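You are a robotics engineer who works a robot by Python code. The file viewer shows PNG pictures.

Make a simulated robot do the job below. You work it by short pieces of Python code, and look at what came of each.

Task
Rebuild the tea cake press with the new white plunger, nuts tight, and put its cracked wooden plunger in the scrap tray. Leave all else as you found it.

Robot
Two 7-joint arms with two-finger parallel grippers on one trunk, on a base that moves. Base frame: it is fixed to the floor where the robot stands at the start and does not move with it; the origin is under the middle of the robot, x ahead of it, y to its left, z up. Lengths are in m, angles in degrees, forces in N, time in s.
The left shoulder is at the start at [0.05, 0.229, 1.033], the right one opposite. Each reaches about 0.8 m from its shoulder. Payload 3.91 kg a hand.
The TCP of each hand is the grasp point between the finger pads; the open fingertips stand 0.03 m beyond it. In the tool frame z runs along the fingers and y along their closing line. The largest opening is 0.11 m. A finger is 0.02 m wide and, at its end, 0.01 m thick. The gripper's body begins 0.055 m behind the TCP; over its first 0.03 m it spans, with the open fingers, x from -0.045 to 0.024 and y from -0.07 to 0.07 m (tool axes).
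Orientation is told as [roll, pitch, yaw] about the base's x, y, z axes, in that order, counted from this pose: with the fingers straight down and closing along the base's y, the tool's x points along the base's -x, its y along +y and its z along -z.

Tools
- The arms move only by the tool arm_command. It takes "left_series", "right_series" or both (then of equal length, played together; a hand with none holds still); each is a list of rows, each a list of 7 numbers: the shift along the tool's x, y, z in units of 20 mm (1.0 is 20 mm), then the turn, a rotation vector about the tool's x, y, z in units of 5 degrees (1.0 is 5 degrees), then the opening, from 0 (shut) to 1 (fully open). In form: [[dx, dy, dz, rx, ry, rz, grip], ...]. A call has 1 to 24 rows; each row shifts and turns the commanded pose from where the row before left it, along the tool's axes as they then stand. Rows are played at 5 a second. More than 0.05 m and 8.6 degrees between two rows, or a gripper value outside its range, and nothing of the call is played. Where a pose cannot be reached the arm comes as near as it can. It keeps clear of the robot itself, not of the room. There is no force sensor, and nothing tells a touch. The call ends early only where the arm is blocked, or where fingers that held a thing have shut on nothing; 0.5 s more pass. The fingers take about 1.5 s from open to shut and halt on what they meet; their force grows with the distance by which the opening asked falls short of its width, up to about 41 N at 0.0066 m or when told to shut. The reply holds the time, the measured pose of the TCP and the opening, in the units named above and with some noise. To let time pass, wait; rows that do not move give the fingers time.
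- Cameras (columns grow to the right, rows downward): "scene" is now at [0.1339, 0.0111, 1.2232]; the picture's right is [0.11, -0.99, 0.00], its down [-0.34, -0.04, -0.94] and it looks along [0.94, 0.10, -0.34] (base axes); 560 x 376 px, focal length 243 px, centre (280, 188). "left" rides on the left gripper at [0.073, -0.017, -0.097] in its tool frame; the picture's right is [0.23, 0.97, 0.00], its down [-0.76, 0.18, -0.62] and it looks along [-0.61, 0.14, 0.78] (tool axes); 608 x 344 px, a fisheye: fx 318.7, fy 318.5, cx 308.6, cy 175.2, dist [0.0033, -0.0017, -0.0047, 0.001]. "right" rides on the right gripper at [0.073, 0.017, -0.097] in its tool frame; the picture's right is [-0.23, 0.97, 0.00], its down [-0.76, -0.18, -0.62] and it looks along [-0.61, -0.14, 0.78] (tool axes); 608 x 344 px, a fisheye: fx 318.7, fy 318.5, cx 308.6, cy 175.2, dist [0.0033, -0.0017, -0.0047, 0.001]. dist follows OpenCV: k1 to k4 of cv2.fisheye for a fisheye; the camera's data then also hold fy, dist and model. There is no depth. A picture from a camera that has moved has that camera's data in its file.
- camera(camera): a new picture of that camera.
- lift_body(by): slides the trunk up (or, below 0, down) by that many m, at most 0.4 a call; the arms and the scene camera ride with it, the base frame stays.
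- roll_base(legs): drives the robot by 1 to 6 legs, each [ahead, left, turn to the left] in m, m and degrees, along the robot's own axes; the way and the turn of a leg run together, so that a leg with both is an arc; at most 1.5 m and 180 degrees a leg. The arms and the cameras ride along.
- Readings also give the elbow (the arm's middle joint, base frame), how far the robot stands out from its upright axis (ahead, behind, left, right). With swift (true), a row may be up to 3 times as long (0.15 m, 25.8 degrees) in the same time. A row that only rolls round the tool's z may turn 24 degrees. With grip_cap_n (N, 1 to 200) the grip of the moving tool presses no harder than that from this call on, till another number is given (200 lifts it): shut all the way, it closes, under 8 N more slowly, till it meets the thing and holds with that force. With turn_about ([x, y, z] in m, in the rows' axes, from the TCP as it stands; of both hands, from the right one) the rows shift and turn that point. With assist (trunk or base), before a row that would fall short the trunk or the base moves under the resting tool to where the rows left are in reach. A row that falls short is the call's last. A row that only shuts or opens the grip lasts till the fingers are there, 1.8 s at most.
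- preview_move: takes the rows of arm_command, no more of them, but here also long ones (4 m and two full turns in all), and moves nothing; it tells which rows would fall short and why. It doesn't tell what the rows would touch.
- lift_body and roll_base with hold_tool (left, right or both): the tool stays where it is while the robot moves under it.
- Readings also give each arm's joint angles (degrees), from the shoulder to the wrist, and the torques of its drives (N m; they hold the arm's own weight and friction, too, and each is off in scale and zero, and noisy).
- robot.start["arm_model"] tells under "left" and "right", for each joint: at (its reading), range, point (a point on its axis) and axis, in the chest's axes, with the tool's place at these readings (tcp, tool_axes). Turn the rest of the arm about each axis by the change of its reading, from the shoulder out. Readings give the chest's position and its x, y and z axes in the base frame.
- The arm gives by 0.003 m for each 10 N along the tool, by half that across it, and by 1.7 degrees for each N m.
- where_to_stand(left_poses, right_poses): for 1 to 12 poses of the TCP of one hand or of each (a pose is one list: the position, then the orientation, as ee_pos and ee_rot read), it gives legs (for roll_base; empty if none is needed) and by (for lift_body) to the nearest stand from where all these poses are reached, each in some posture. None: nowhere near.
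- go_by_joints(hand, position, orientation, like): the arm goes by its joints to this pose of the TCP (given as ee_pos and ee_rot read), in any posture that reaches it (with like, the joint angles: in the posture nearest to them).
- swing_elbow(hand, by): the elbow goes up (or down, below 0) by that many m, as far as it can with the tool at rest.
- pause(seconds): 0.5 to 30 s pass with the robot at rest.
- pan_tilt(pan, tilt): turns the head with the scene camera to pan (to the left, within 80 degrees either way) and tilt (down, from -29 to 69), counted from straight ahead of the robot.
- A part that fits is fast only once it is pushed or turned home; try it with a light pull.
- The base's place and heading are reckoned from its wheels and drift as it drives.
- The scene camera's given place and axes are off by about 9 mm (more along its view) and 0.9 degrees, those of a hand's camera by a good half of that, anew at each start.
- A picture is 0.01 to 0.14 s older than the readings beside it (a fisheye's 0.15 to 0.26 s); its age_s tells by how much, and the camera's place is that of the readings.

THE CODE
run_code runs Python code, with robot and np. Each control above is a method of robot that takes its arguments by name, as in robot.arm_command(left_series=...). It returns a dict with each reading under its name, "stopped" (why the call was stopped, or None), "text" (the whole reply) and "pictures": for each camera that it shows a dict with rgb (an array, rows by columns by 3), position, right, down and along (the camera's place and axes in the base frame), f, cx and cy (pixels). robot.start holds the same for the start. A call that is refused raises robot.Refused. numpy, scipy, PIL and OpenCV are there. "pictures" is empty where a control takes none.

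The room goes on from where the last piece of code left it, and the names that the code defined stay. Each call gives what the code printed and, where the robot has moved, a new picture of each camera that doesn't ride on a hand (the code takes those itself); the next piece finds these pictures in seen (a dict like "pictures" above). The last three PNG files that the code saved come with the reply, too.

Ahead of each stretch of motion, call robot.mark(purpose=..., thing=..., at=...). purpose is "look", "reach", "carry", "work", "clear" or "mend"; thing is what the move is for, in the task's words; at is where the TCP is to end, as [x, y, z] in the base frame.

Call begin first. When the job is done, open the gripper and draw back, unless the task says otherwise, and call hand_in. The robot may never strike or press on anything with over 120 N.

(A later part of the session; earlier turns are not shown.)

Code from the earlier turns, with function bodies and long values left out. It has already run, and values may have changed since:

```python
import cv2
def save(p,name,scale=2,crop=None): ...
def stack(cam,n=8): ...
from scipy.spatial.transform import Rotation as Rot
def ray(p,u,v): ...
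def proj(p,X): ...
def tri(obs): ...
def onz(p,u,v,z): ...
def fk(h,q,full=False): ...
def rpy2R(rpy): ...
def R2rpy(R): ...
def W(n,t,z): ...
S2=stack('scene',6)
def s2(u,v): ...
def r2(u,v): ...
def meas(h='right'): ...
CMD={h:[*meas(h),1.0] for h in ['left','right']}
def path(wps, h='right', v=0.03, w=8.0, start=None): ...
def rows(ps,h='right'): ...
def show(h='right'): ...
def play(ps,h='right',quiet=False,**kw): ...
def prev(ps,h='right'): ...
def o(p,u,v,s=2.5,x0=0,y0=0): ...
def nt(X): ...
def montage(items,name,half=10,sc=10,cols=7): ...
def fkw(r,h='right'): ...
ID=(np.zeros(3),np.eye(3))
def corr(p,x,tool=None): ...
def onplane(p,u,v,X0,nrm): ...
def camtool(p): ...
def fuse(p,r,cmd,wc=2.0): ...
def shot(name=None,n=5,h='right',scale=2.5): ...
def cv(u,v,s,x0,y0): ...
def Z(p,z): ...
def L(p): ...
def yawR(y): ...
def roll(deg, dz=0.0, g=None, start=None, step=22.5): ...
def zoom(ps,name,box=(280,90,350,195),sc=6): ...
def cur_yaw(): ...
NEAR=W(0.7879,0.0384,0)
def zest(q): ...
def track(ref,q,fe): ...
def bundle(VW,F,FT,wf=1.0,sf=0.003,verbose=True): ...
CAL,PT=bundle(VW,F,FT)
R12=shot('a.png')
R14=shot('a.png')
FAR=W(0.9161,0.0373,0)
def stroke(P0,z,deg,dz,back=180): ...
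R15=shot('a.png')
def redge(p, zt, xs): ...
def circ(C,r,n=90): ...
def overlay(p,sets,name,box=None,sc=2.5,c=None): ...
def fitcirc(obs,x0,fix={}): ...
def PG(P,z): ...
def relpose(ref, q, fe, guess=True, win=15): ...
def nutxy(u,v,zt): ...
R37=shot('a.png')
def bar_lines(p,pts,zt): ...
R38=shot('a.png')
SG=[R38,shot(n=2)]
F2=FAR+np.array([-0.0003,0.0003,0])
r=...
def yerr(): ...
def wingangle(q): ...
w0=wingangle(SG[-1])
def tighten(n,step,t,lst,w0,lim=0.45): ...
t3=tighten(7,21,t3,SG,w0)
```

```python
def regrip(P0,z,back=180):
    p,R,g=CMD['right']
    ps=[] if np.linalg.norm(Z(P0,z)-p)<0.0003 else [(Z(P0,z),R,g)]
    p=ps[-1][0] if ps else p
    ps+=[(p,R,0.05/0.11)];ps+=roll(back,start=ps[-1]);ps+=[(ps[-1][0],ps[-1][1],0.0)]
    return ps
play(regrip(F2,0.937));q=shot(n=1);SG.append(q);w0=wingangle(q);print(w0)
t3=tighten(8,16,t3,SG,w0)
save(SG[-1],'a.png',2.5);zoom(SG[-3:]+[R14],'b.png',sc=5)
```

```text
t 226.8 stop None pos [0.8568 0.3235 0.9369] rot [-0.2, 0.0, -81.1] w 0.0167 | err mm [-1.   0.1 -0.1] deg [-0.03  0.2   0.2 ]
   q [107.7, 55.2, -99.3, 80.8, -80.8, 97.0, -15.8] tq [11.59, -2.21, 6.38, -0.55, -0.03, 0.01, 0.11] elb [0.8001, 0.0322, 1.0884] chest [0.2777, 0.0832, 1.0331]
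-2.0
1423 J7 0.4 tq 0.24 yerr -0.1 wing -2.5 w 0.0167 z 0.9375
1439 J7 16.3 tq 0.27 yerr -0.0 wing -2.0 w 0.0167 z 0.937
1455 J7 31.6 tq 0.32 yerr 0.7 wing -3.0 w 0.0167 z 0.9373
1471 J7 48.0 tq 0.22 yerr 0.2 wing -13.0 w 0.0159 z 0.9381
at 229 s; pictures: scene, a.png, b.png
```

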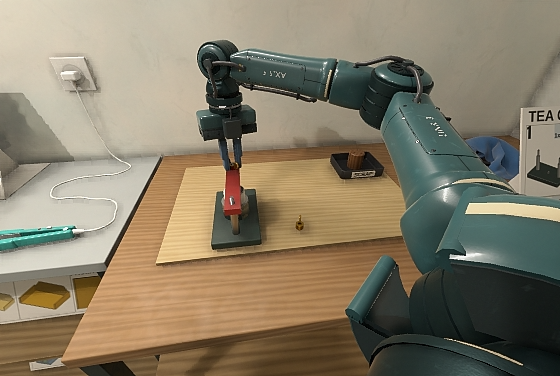

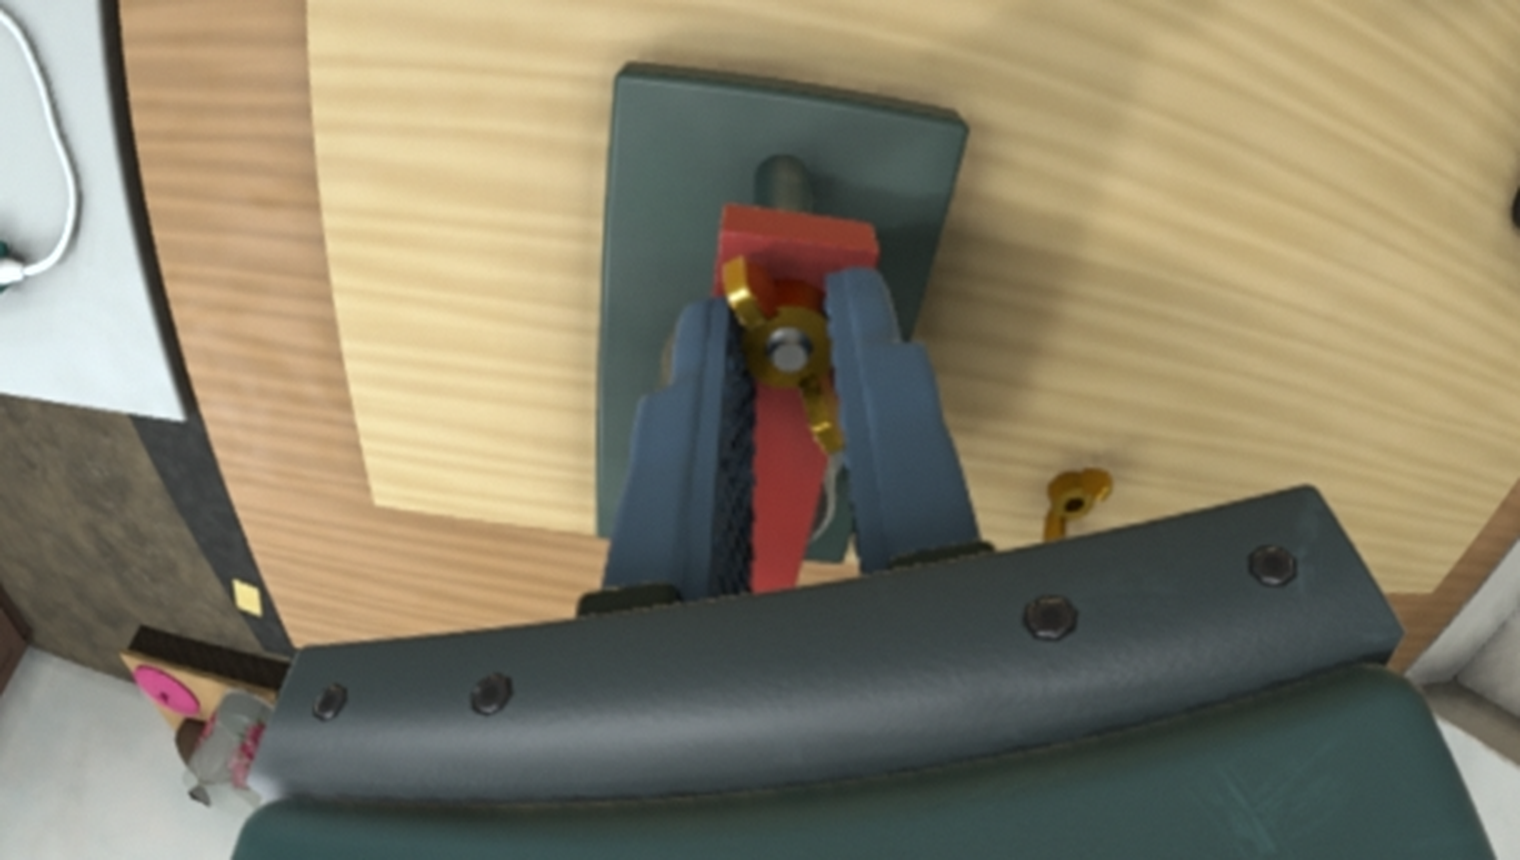

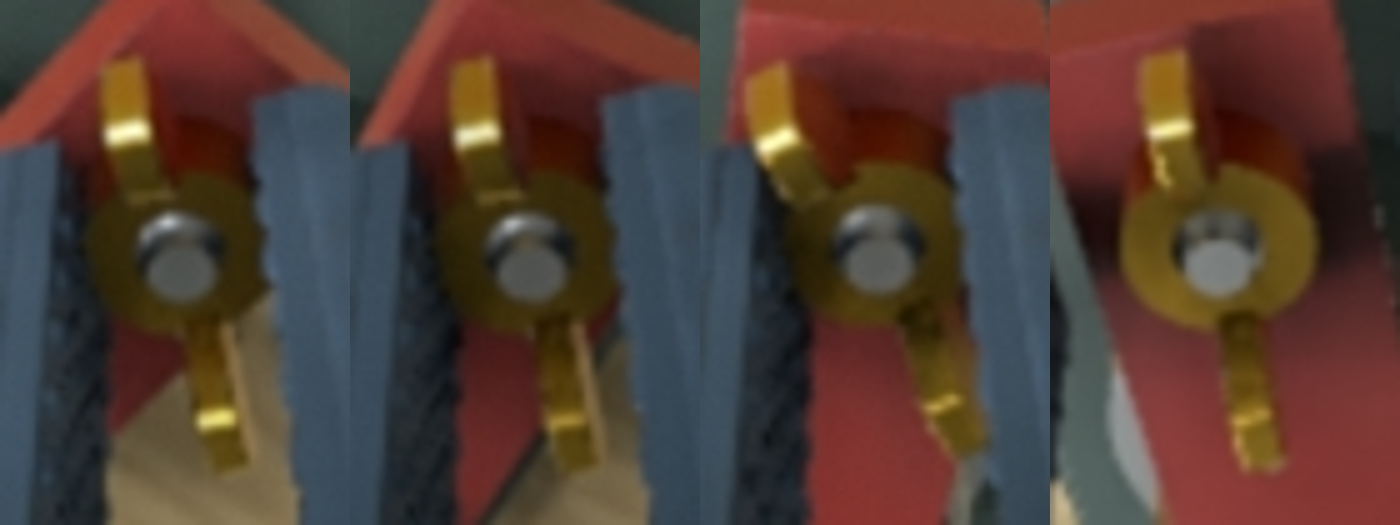

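```python
for step in [14,5,4]:
    r=play(roll(-step),quiet=True);t3+=step;q=shot(n=2);SG.append(q)
    print(t3,'J7',r['right_joint angles'][6],'tq',r['right_joint torques'][6],'yerr',round(yerr(),2),'w',r['right_gripper_width'],'z',round(zest(q),4),r['stopped'])
    if r['stopped'] or r['right_joint torques'][6]>0.65 or yerr()>1.3: break
save(SG[-1],'a.png',2.5);zoom(SG[-4:],'b.png',sc=5)
```

```text
1485 J7 62.0 tq 0.42 yerr 0.6 w 0.0159 z 0.9377 None
1490 J7 66.5 tq 0.67 yerr 1.0 w 0.0159 z 0.9376 None
at 231 s; pictures: scene, a.png, b.png
```

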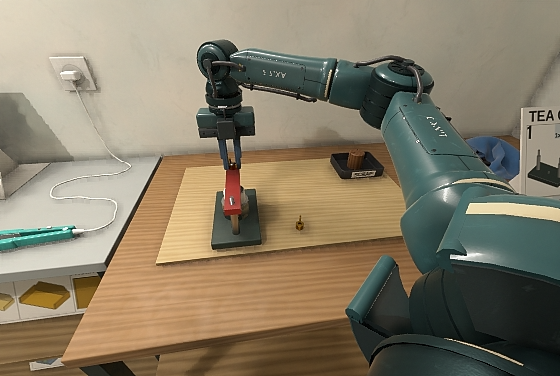

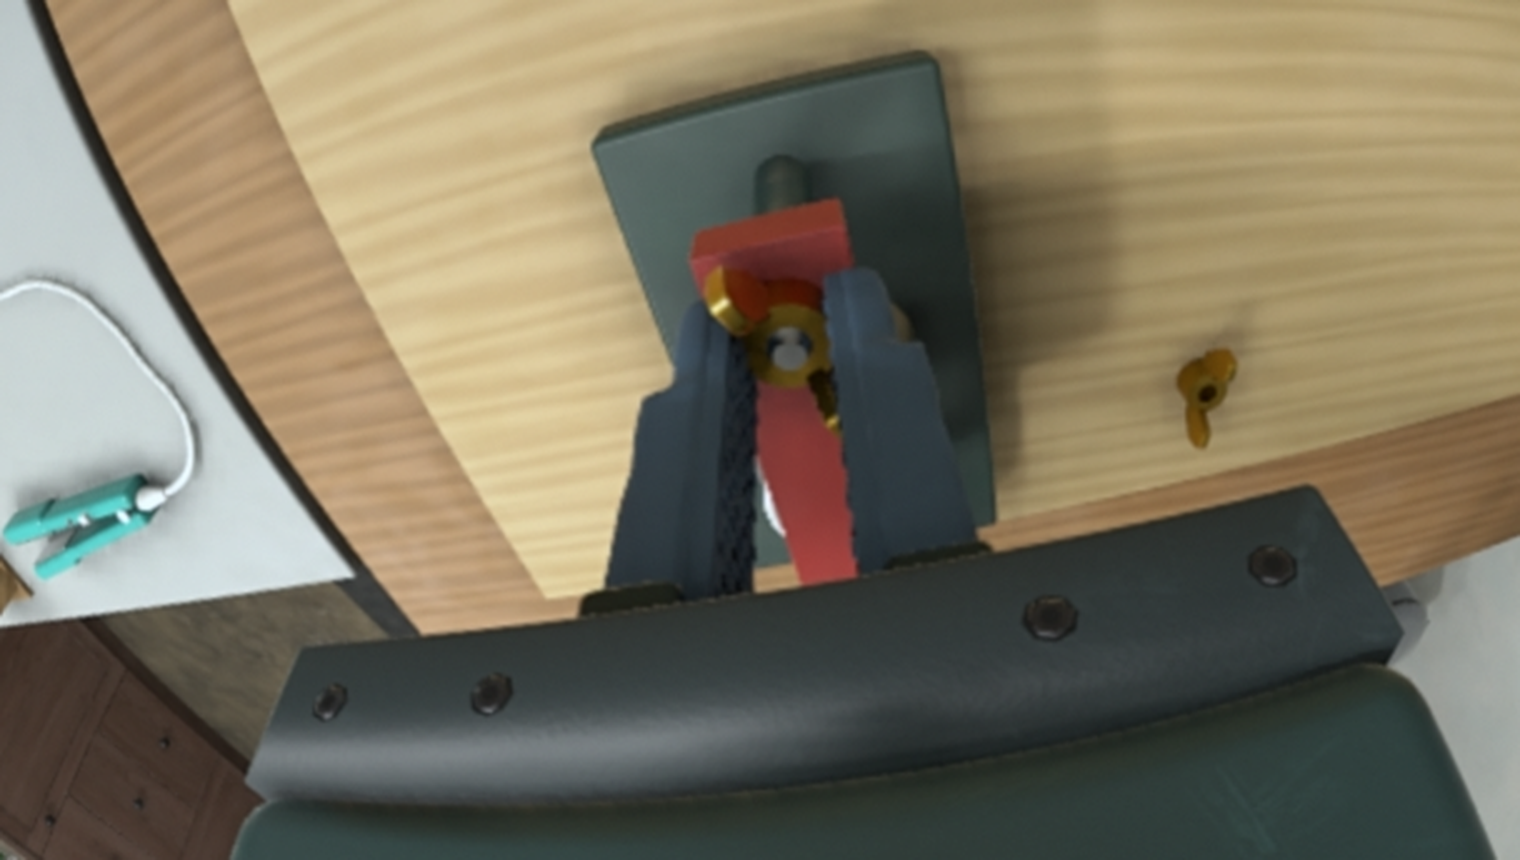

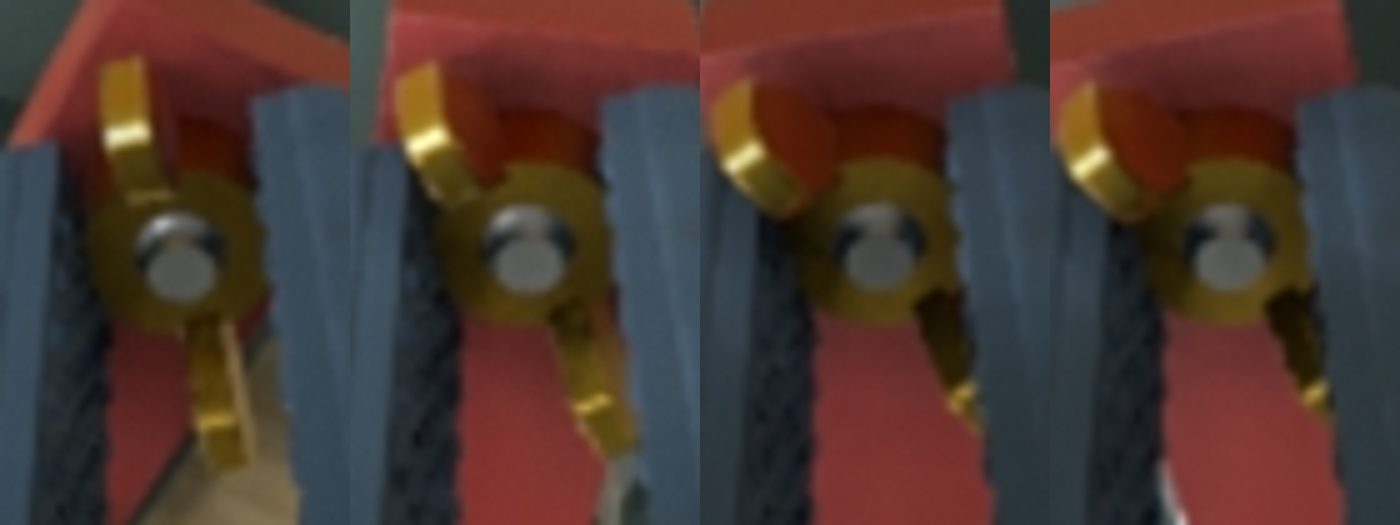

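```python
cT=corr(R37,CAL,ID)
def bar_angle(q,zt=0.033):
    # direction of the base's long edge / bar from PnP on base corners is overkill: use the base's two far corners
    pass
FE14=[(592,147,0.8255),(936,64,0.8255),(691,232,0.892),(834,198,0.892),(1201,397,0.819),(147,491,0.73)]
for q,(u,v) in zip(SG[-4:],[(127,135),(74,147),(42,162),(45,163)]):
    X=onz(*o(cT,u,v,5,280,90),0.0135);print('wing',np.degrees(np.arctan2(X[1],X[0])),np.hypot(X[0],X[1]),'yaw',R2rpy(q['tool'][1])[2])
for q in SG[-3:]: relpose(R14,q,FE14)
save(SG[-2],'a.png',2.5)
```

```text
wing -2.650667921397845 0.017246229254536352 yaw -128.7078462298953
wing -17.200295293682142 0.017960909700633687 yaw -145.05678367363905
wing -26.69244755269638 0.018370478609346173 yaw -158.70180186495614
wing -26.294378971207745 0.01813773801734848 yaw -163.2494477337842
rel to ref (n,t,z) mm [ -1.3  -0.5 -14.5] deg [-2.4   1.57 20.87] res 23.38
rel to ref (n,t,z) mm [ 0.5  0.1 -1.9] deg [0.17 0.35 3.49] res 23.18
rel to ref (n,t,z) mm [ 0.3  0.9 -1.9] deg [ 0.    0.41 -0.71] res 0.71
at 231 s; pictures: a.png
```

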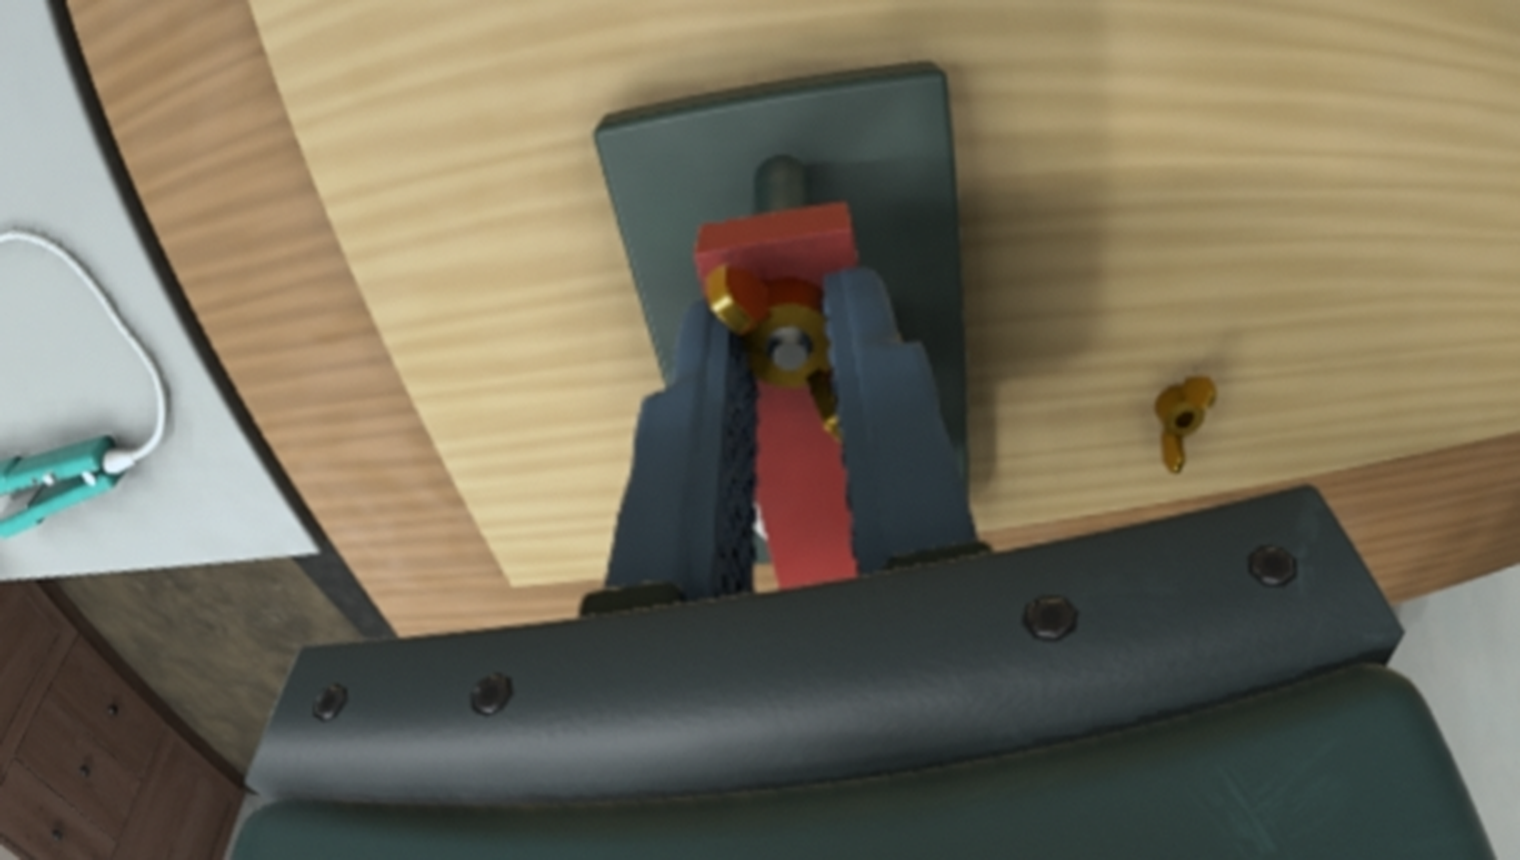

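```python
p,R,g=CMD['right'];y0=cur_yaw();print(y0)
robot.mark(purpose="clear",thing="far nut",at=L(Z(FAR,0.975)))
play([(p,R,0.046/0.11)]);R39=shot('a.png',n=3);zoom([SG[-1],R39,R14],'b.png',sc=7)
```

```text
-164.2999999999999
t 232.3 stop None pos [0.8576 0.3234 0.9384] rot [0.1, -0.1, -164.4] w 0.0457 | err mm [-0.2  0.   1.4] deg [-0.12  0.07 -0.1 ]
   q [109.4, 55.2, -101.6, 81.2, -79.8, 96.1, 67.5] tq [10.52, -1.66, 6.15, -0.57, -0.16, -0.06, 0.15] elb [0.8024, 0.0285, 1.0958] chest [0.2777, 0.0832, 1.0329]
at 232 s; pictures: scene, a.png, b.png
```

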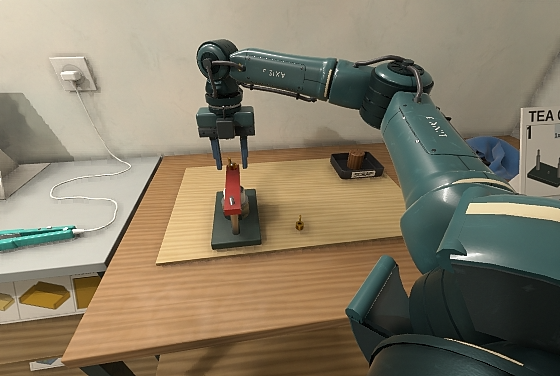

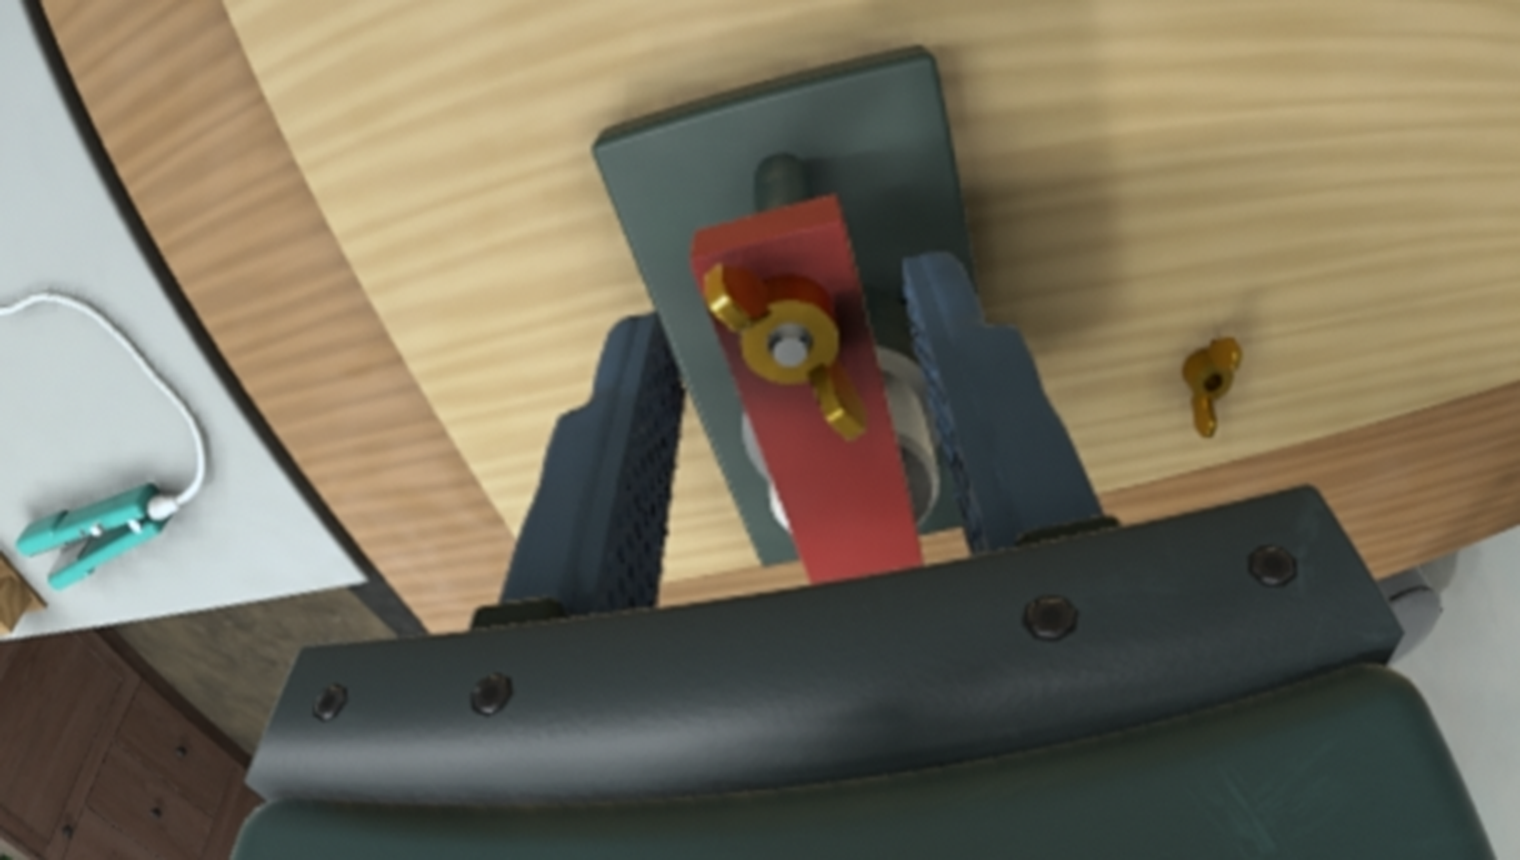

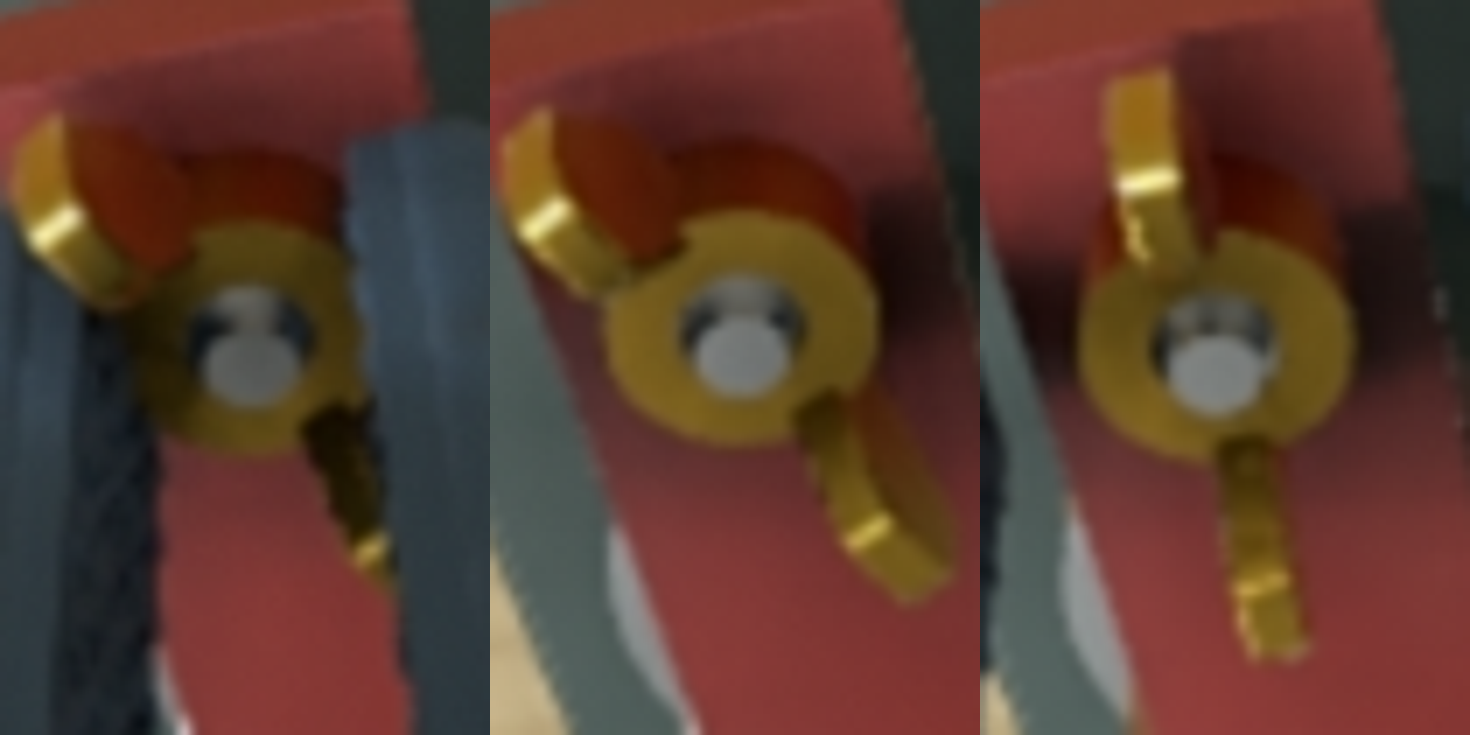

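```python
robot.mark(purpose="work",thing="far nut",at=L(Z(FAR,0.937)))
play([(p,R,0.0)],quiet=True)
for step in [5,4,4]:
    r=play(roll(-step),quiet=True);t3+=step;q=shot(n=2);SG.append(q)
    print(t3,'J7',r['right_joint angles'][6],'tq',r['right_joint torques'][6],'yerr',round(yerr(),2),'w',r['right_gripper_width'],'z',round(zest(q),4),r['stopped'])
    if r['stopped'] or r['right_joint torques'][6]>0.95 or yerr()>1.7: break
save(SG[-1],'a.png',2.5);zoom(SG[-4:],'b.png',sc=5)
S40=stack('scene',4);zoom([S2,S40],'c.png',(200,150,270,260),8)
```

```text
1495 J7 71.4 tq 0.69 yerr 1.2 w 0.016 z 0.9383 None
1499 J7 75.0 tq 0.77 yerr 1.4 w 0.0162 z 0.9383 None
1503 J7 78.9 tq 0.82 yerr 1.4 w 0.0163 z 0.9384 None
at 235 s; pictures: scene, a.png, b.png, c.png
```

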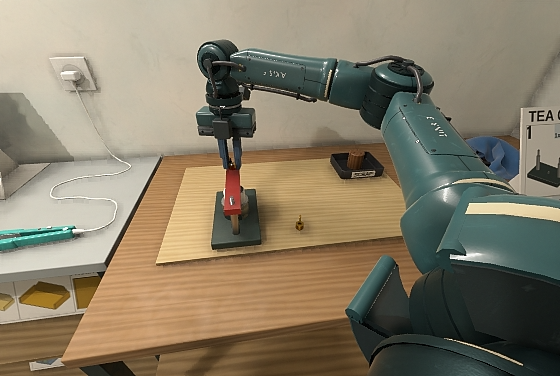

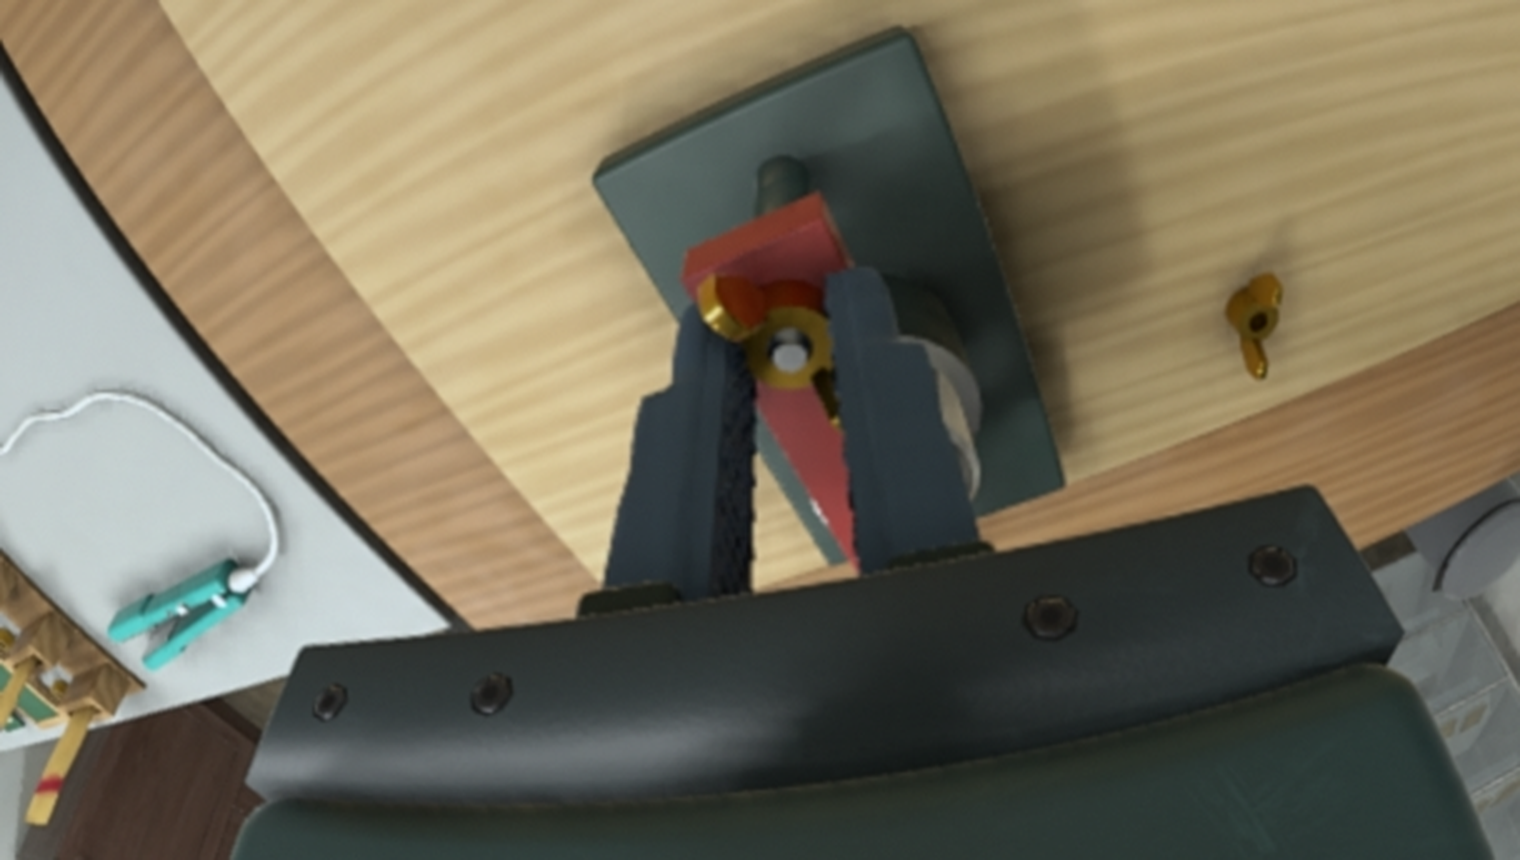

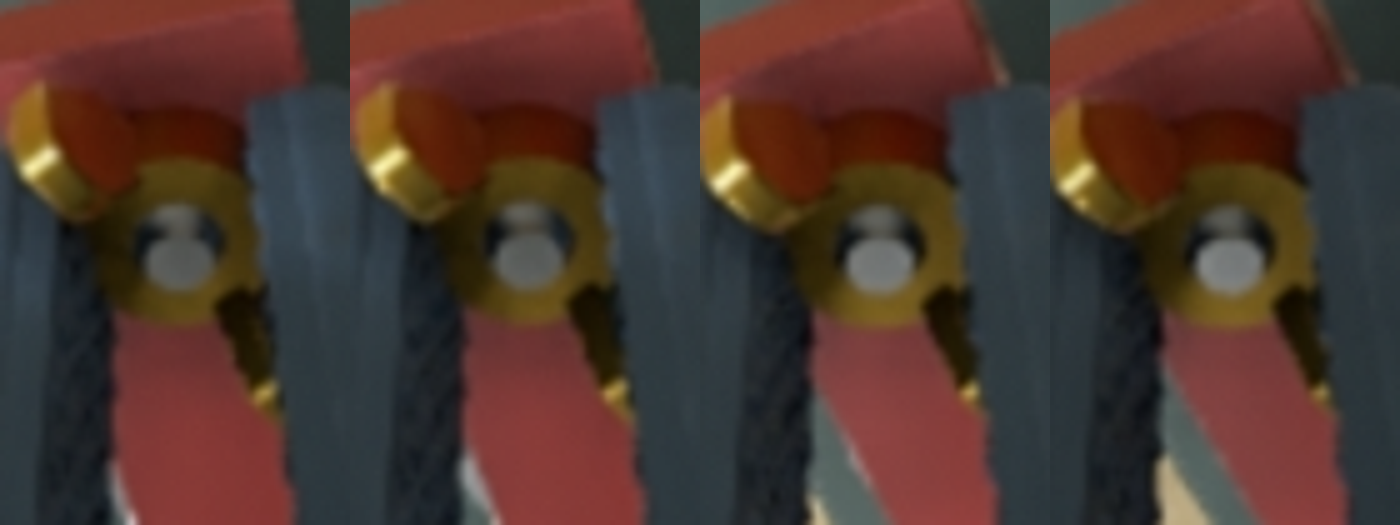

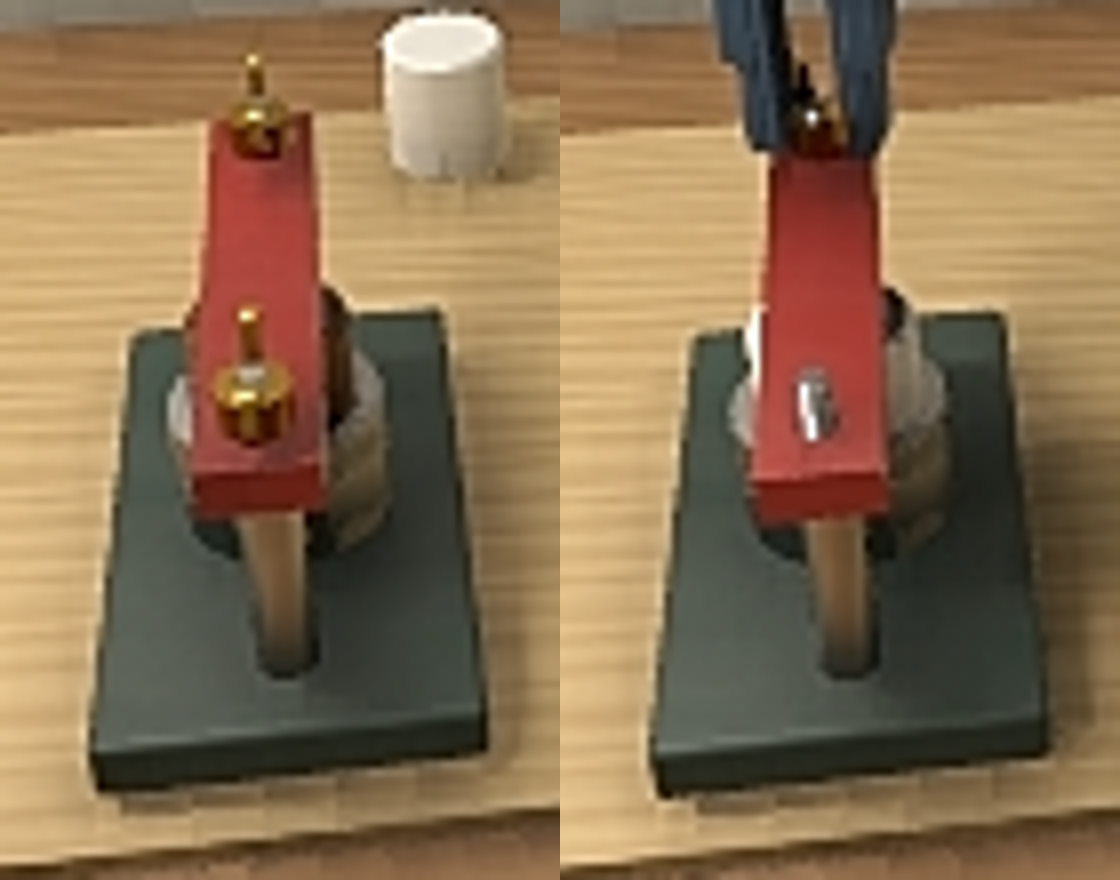

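```python
p,R,g=CMD['right'];y0=cur_yaw();print(y0)
robot.mark(purpose="clear",thing="far nut",at=L(Z(FAR,0.972)))
play(path([(p,R,0.04),(Z(p,0.968),yawR(y0+14),None,0.016)]),quiet=True);R40=shot('c.png',n=2)
N1b=W(0.8000,-0.0992,0)
robot.mark(purpose="reach",thing="near nut",at=L(Z(N1b,0.84)))
play(path([(W(0.885,-0.01,0.978),yawR(-120),None),(W(0.82,-0.085,0.95),yawR(-55),0.036),(Z(N1b,0.875),yawR(0),None),(Z(N1b,0.847),yawR(0),None,0.014),(Z(N1b,0.8405),yawR(0),None,0.004),(Z(N1b,0.8395),yawR(0),None)],w=8.4))
R41=shot('a.png');print(zest(R41));zoom([R12,R15,R41],'b.png',sc=7)
```

```text
-177.29999999999993
t 241.9 stop None pos [0.7904 0.1561 0.8408] rot [-0.1, 0.2, 0.1] w 0.0374 | err mm [-0.3 -0.9  1.3] deg [-0.1  0.2  0.1]
   q [98.8, 89.9, -99.3, 122.0, -90.0, 89.7, -90.1] tq [4.8, -1.37, 5.75, 0.83, -0.15, -0.04, 0.21] elb [0.7708, -0.1431, 1.0365] chest [0.2765, 0.083, 1.0319]
0.8416492938520181
at 242 s; pictures: scene, c.png, a.png, b.png
```

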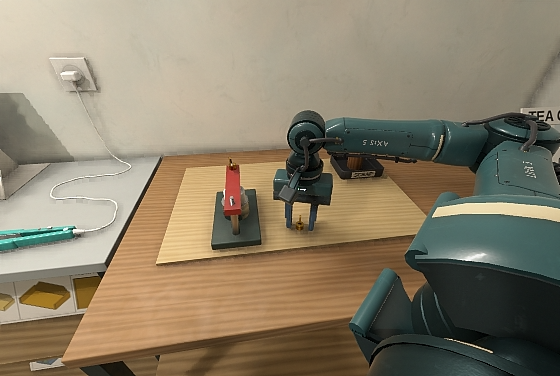

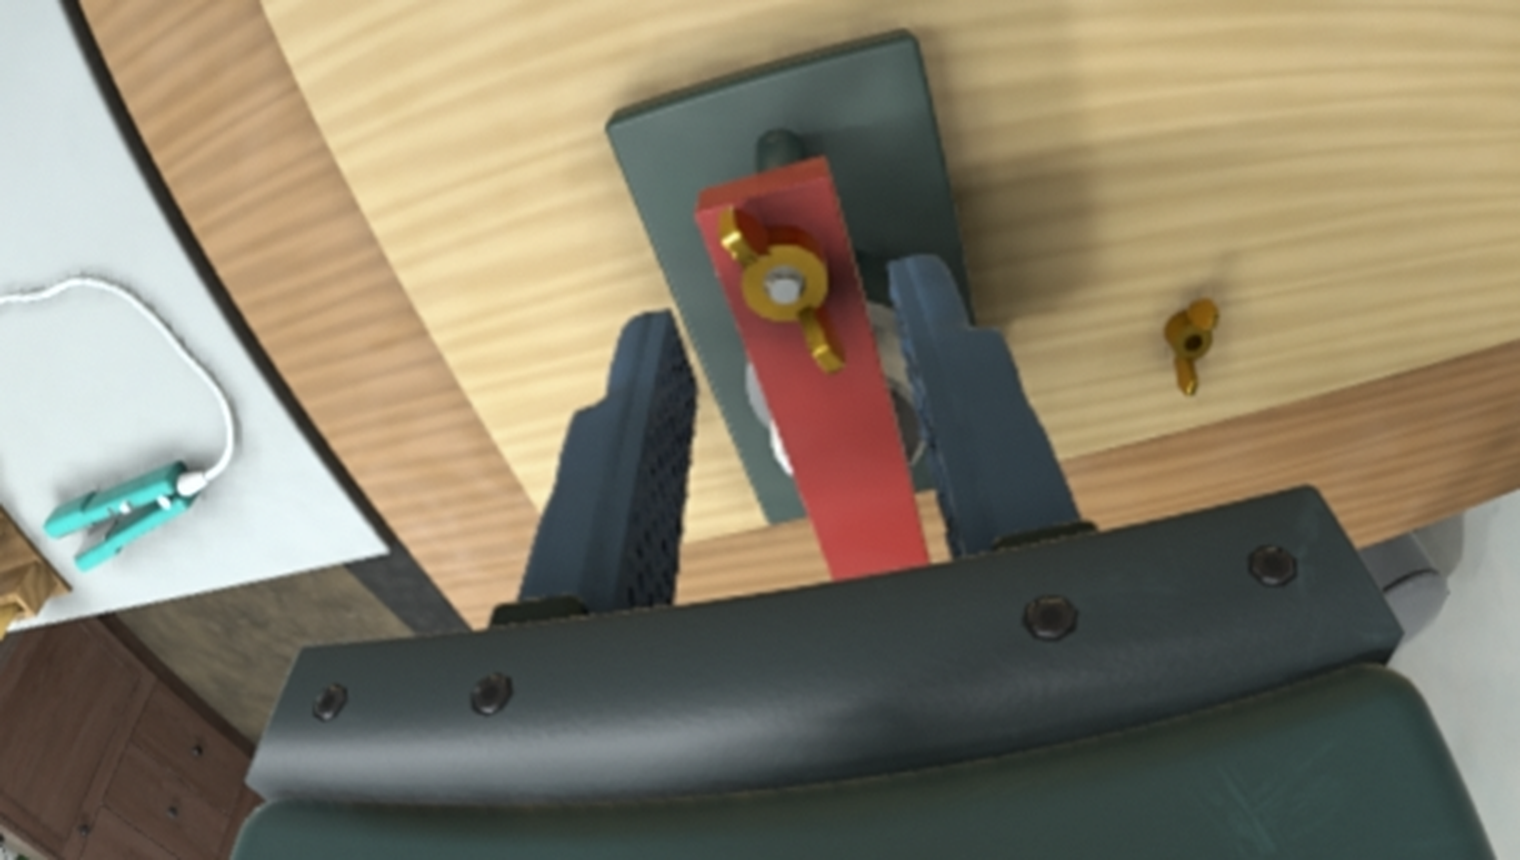

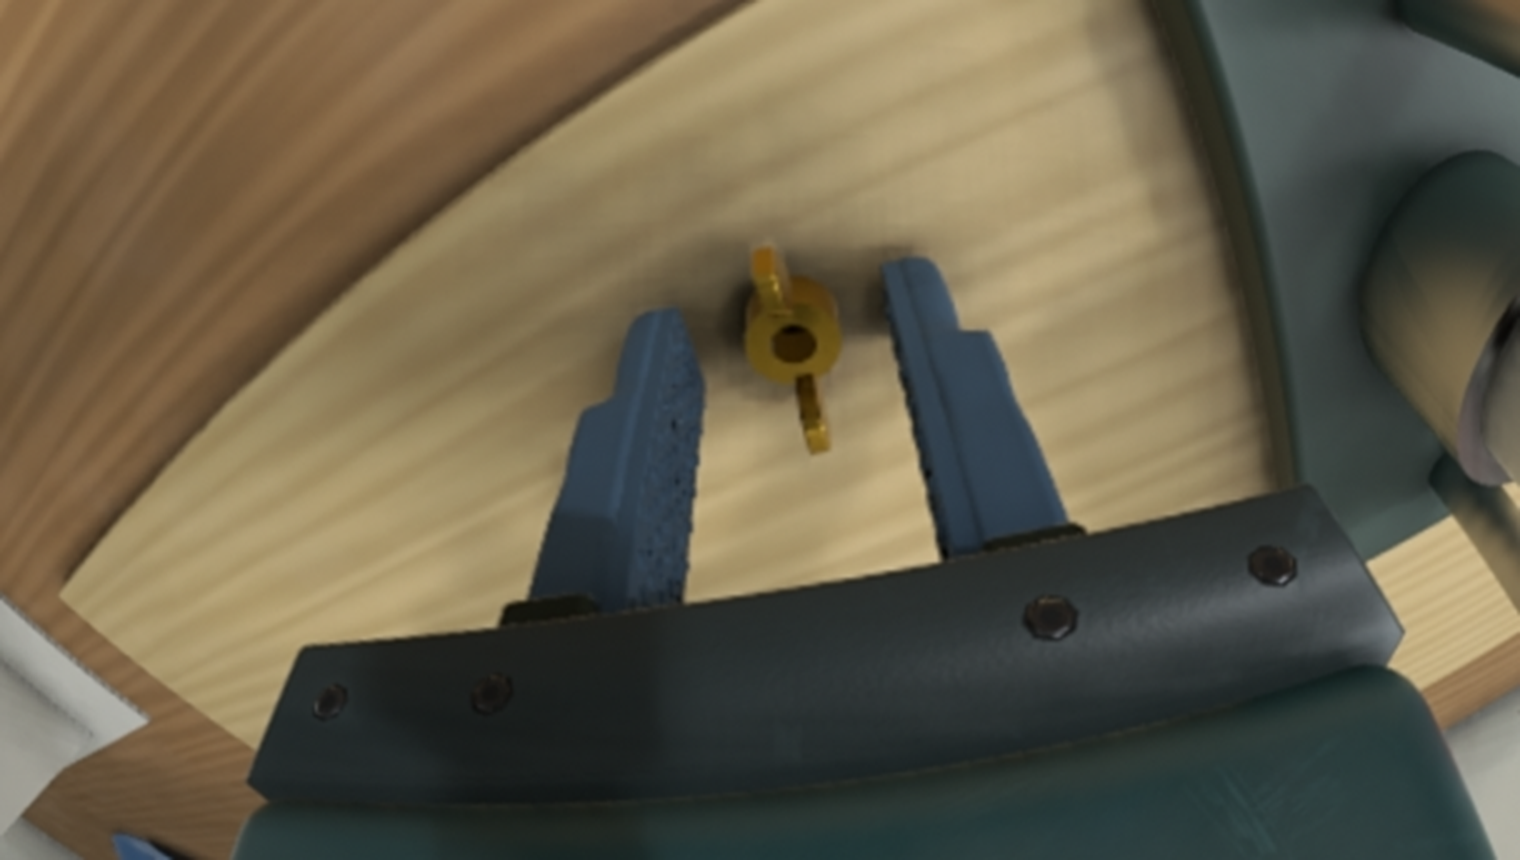

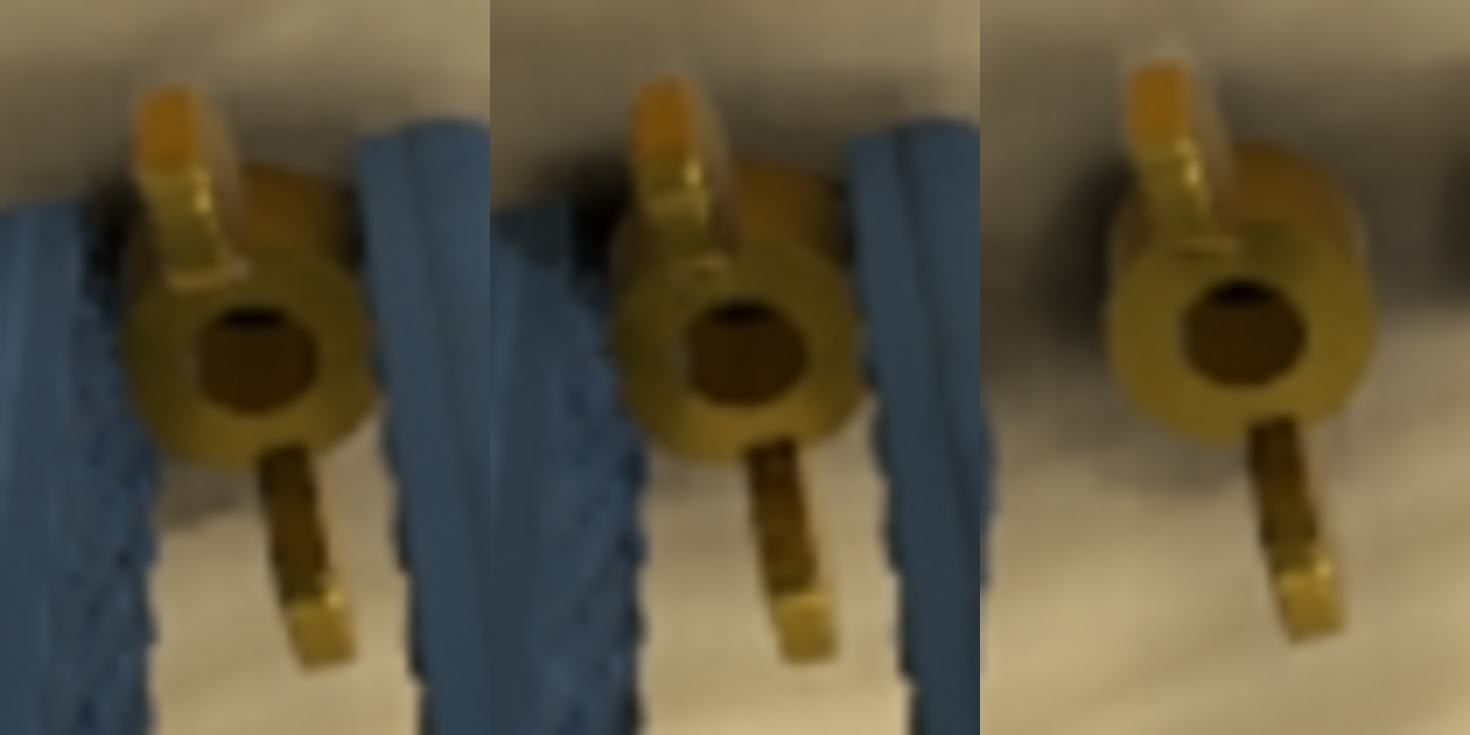

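```python
N1b=N1b+np.array([-0.0006,0.0006,0])
play(path([(Z(N1b,0.8383),yawR(0),0.03),(Z(N1b,0.8383),yawR(0),0.0)]))
robot.mark(purpose="carry",thing="near nut",at=L(Z(NEAR,0.942)))
play(path([(Z(N1b,0.85),yawR(0),None),(W(0.799,-0.095,0.90),yawR(13),None),(W(0.795,-0.05,0.962),yawR(32),None),(W(0.789,0.026,0.972),yawR(47),None,0.026),(Z(NEAR,0.965),yawR(47),None,0.008),(Z(NEAR,0.955),yawR(47),None,0.005),(Z(NEAR,0.954),yawR(47),None)]))
R42=shot('a.png');print(zest(R42));zoom([R15,R37,R42],'b.png',sc=7)
overlay(R42,[circ([0,0,0.0495],0.005,30),circ([0,0,0.0495],0.004,30),circ([0,0,0.022],0.004,30)],'c.png',(285,90,350,160),14,c=cT)
```

```text
t 242.6 stop None pos [0.7894 0.1573 0.8407] rot [-0.1, 0.2, 0.1] w 0.0168 | err mm [-0.7 -0.3  2.4] deg [-0.1  0.2  0.1]
   q [98.7, 89.7, -99.3, 122.0, -90.1, 89.5, -89.9] tq [4.58, -1.25, 5.83, 0.35, -0.07, -0.01, 0.1] elb [0.7704, -0.142, 1.0357] chest [0.2766, 0.083, 1.0319]
t 245.8 stop None pos [0.7368 0.2833 0.954 ] rot [-0.1, 0.1, 47.3] w 0.0168 | err mm [ 0.8 -0.6  0. ] deg [-0.14 -0.01  0.3 ]
   q [106.3, 61.4, -89.0, 109.7, -77.3, 101.8, -119.9] tq [8.7, -2.01, 6.08, -0.82, -0.03, -0.03, 0.13] elb [0.8059, -0.0038, 1.0817] chest [0.2766, 0.083, 1.0316]
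0.9551228036777701
at 246 s; pictures: scene, a.png, b.png, c.png
```

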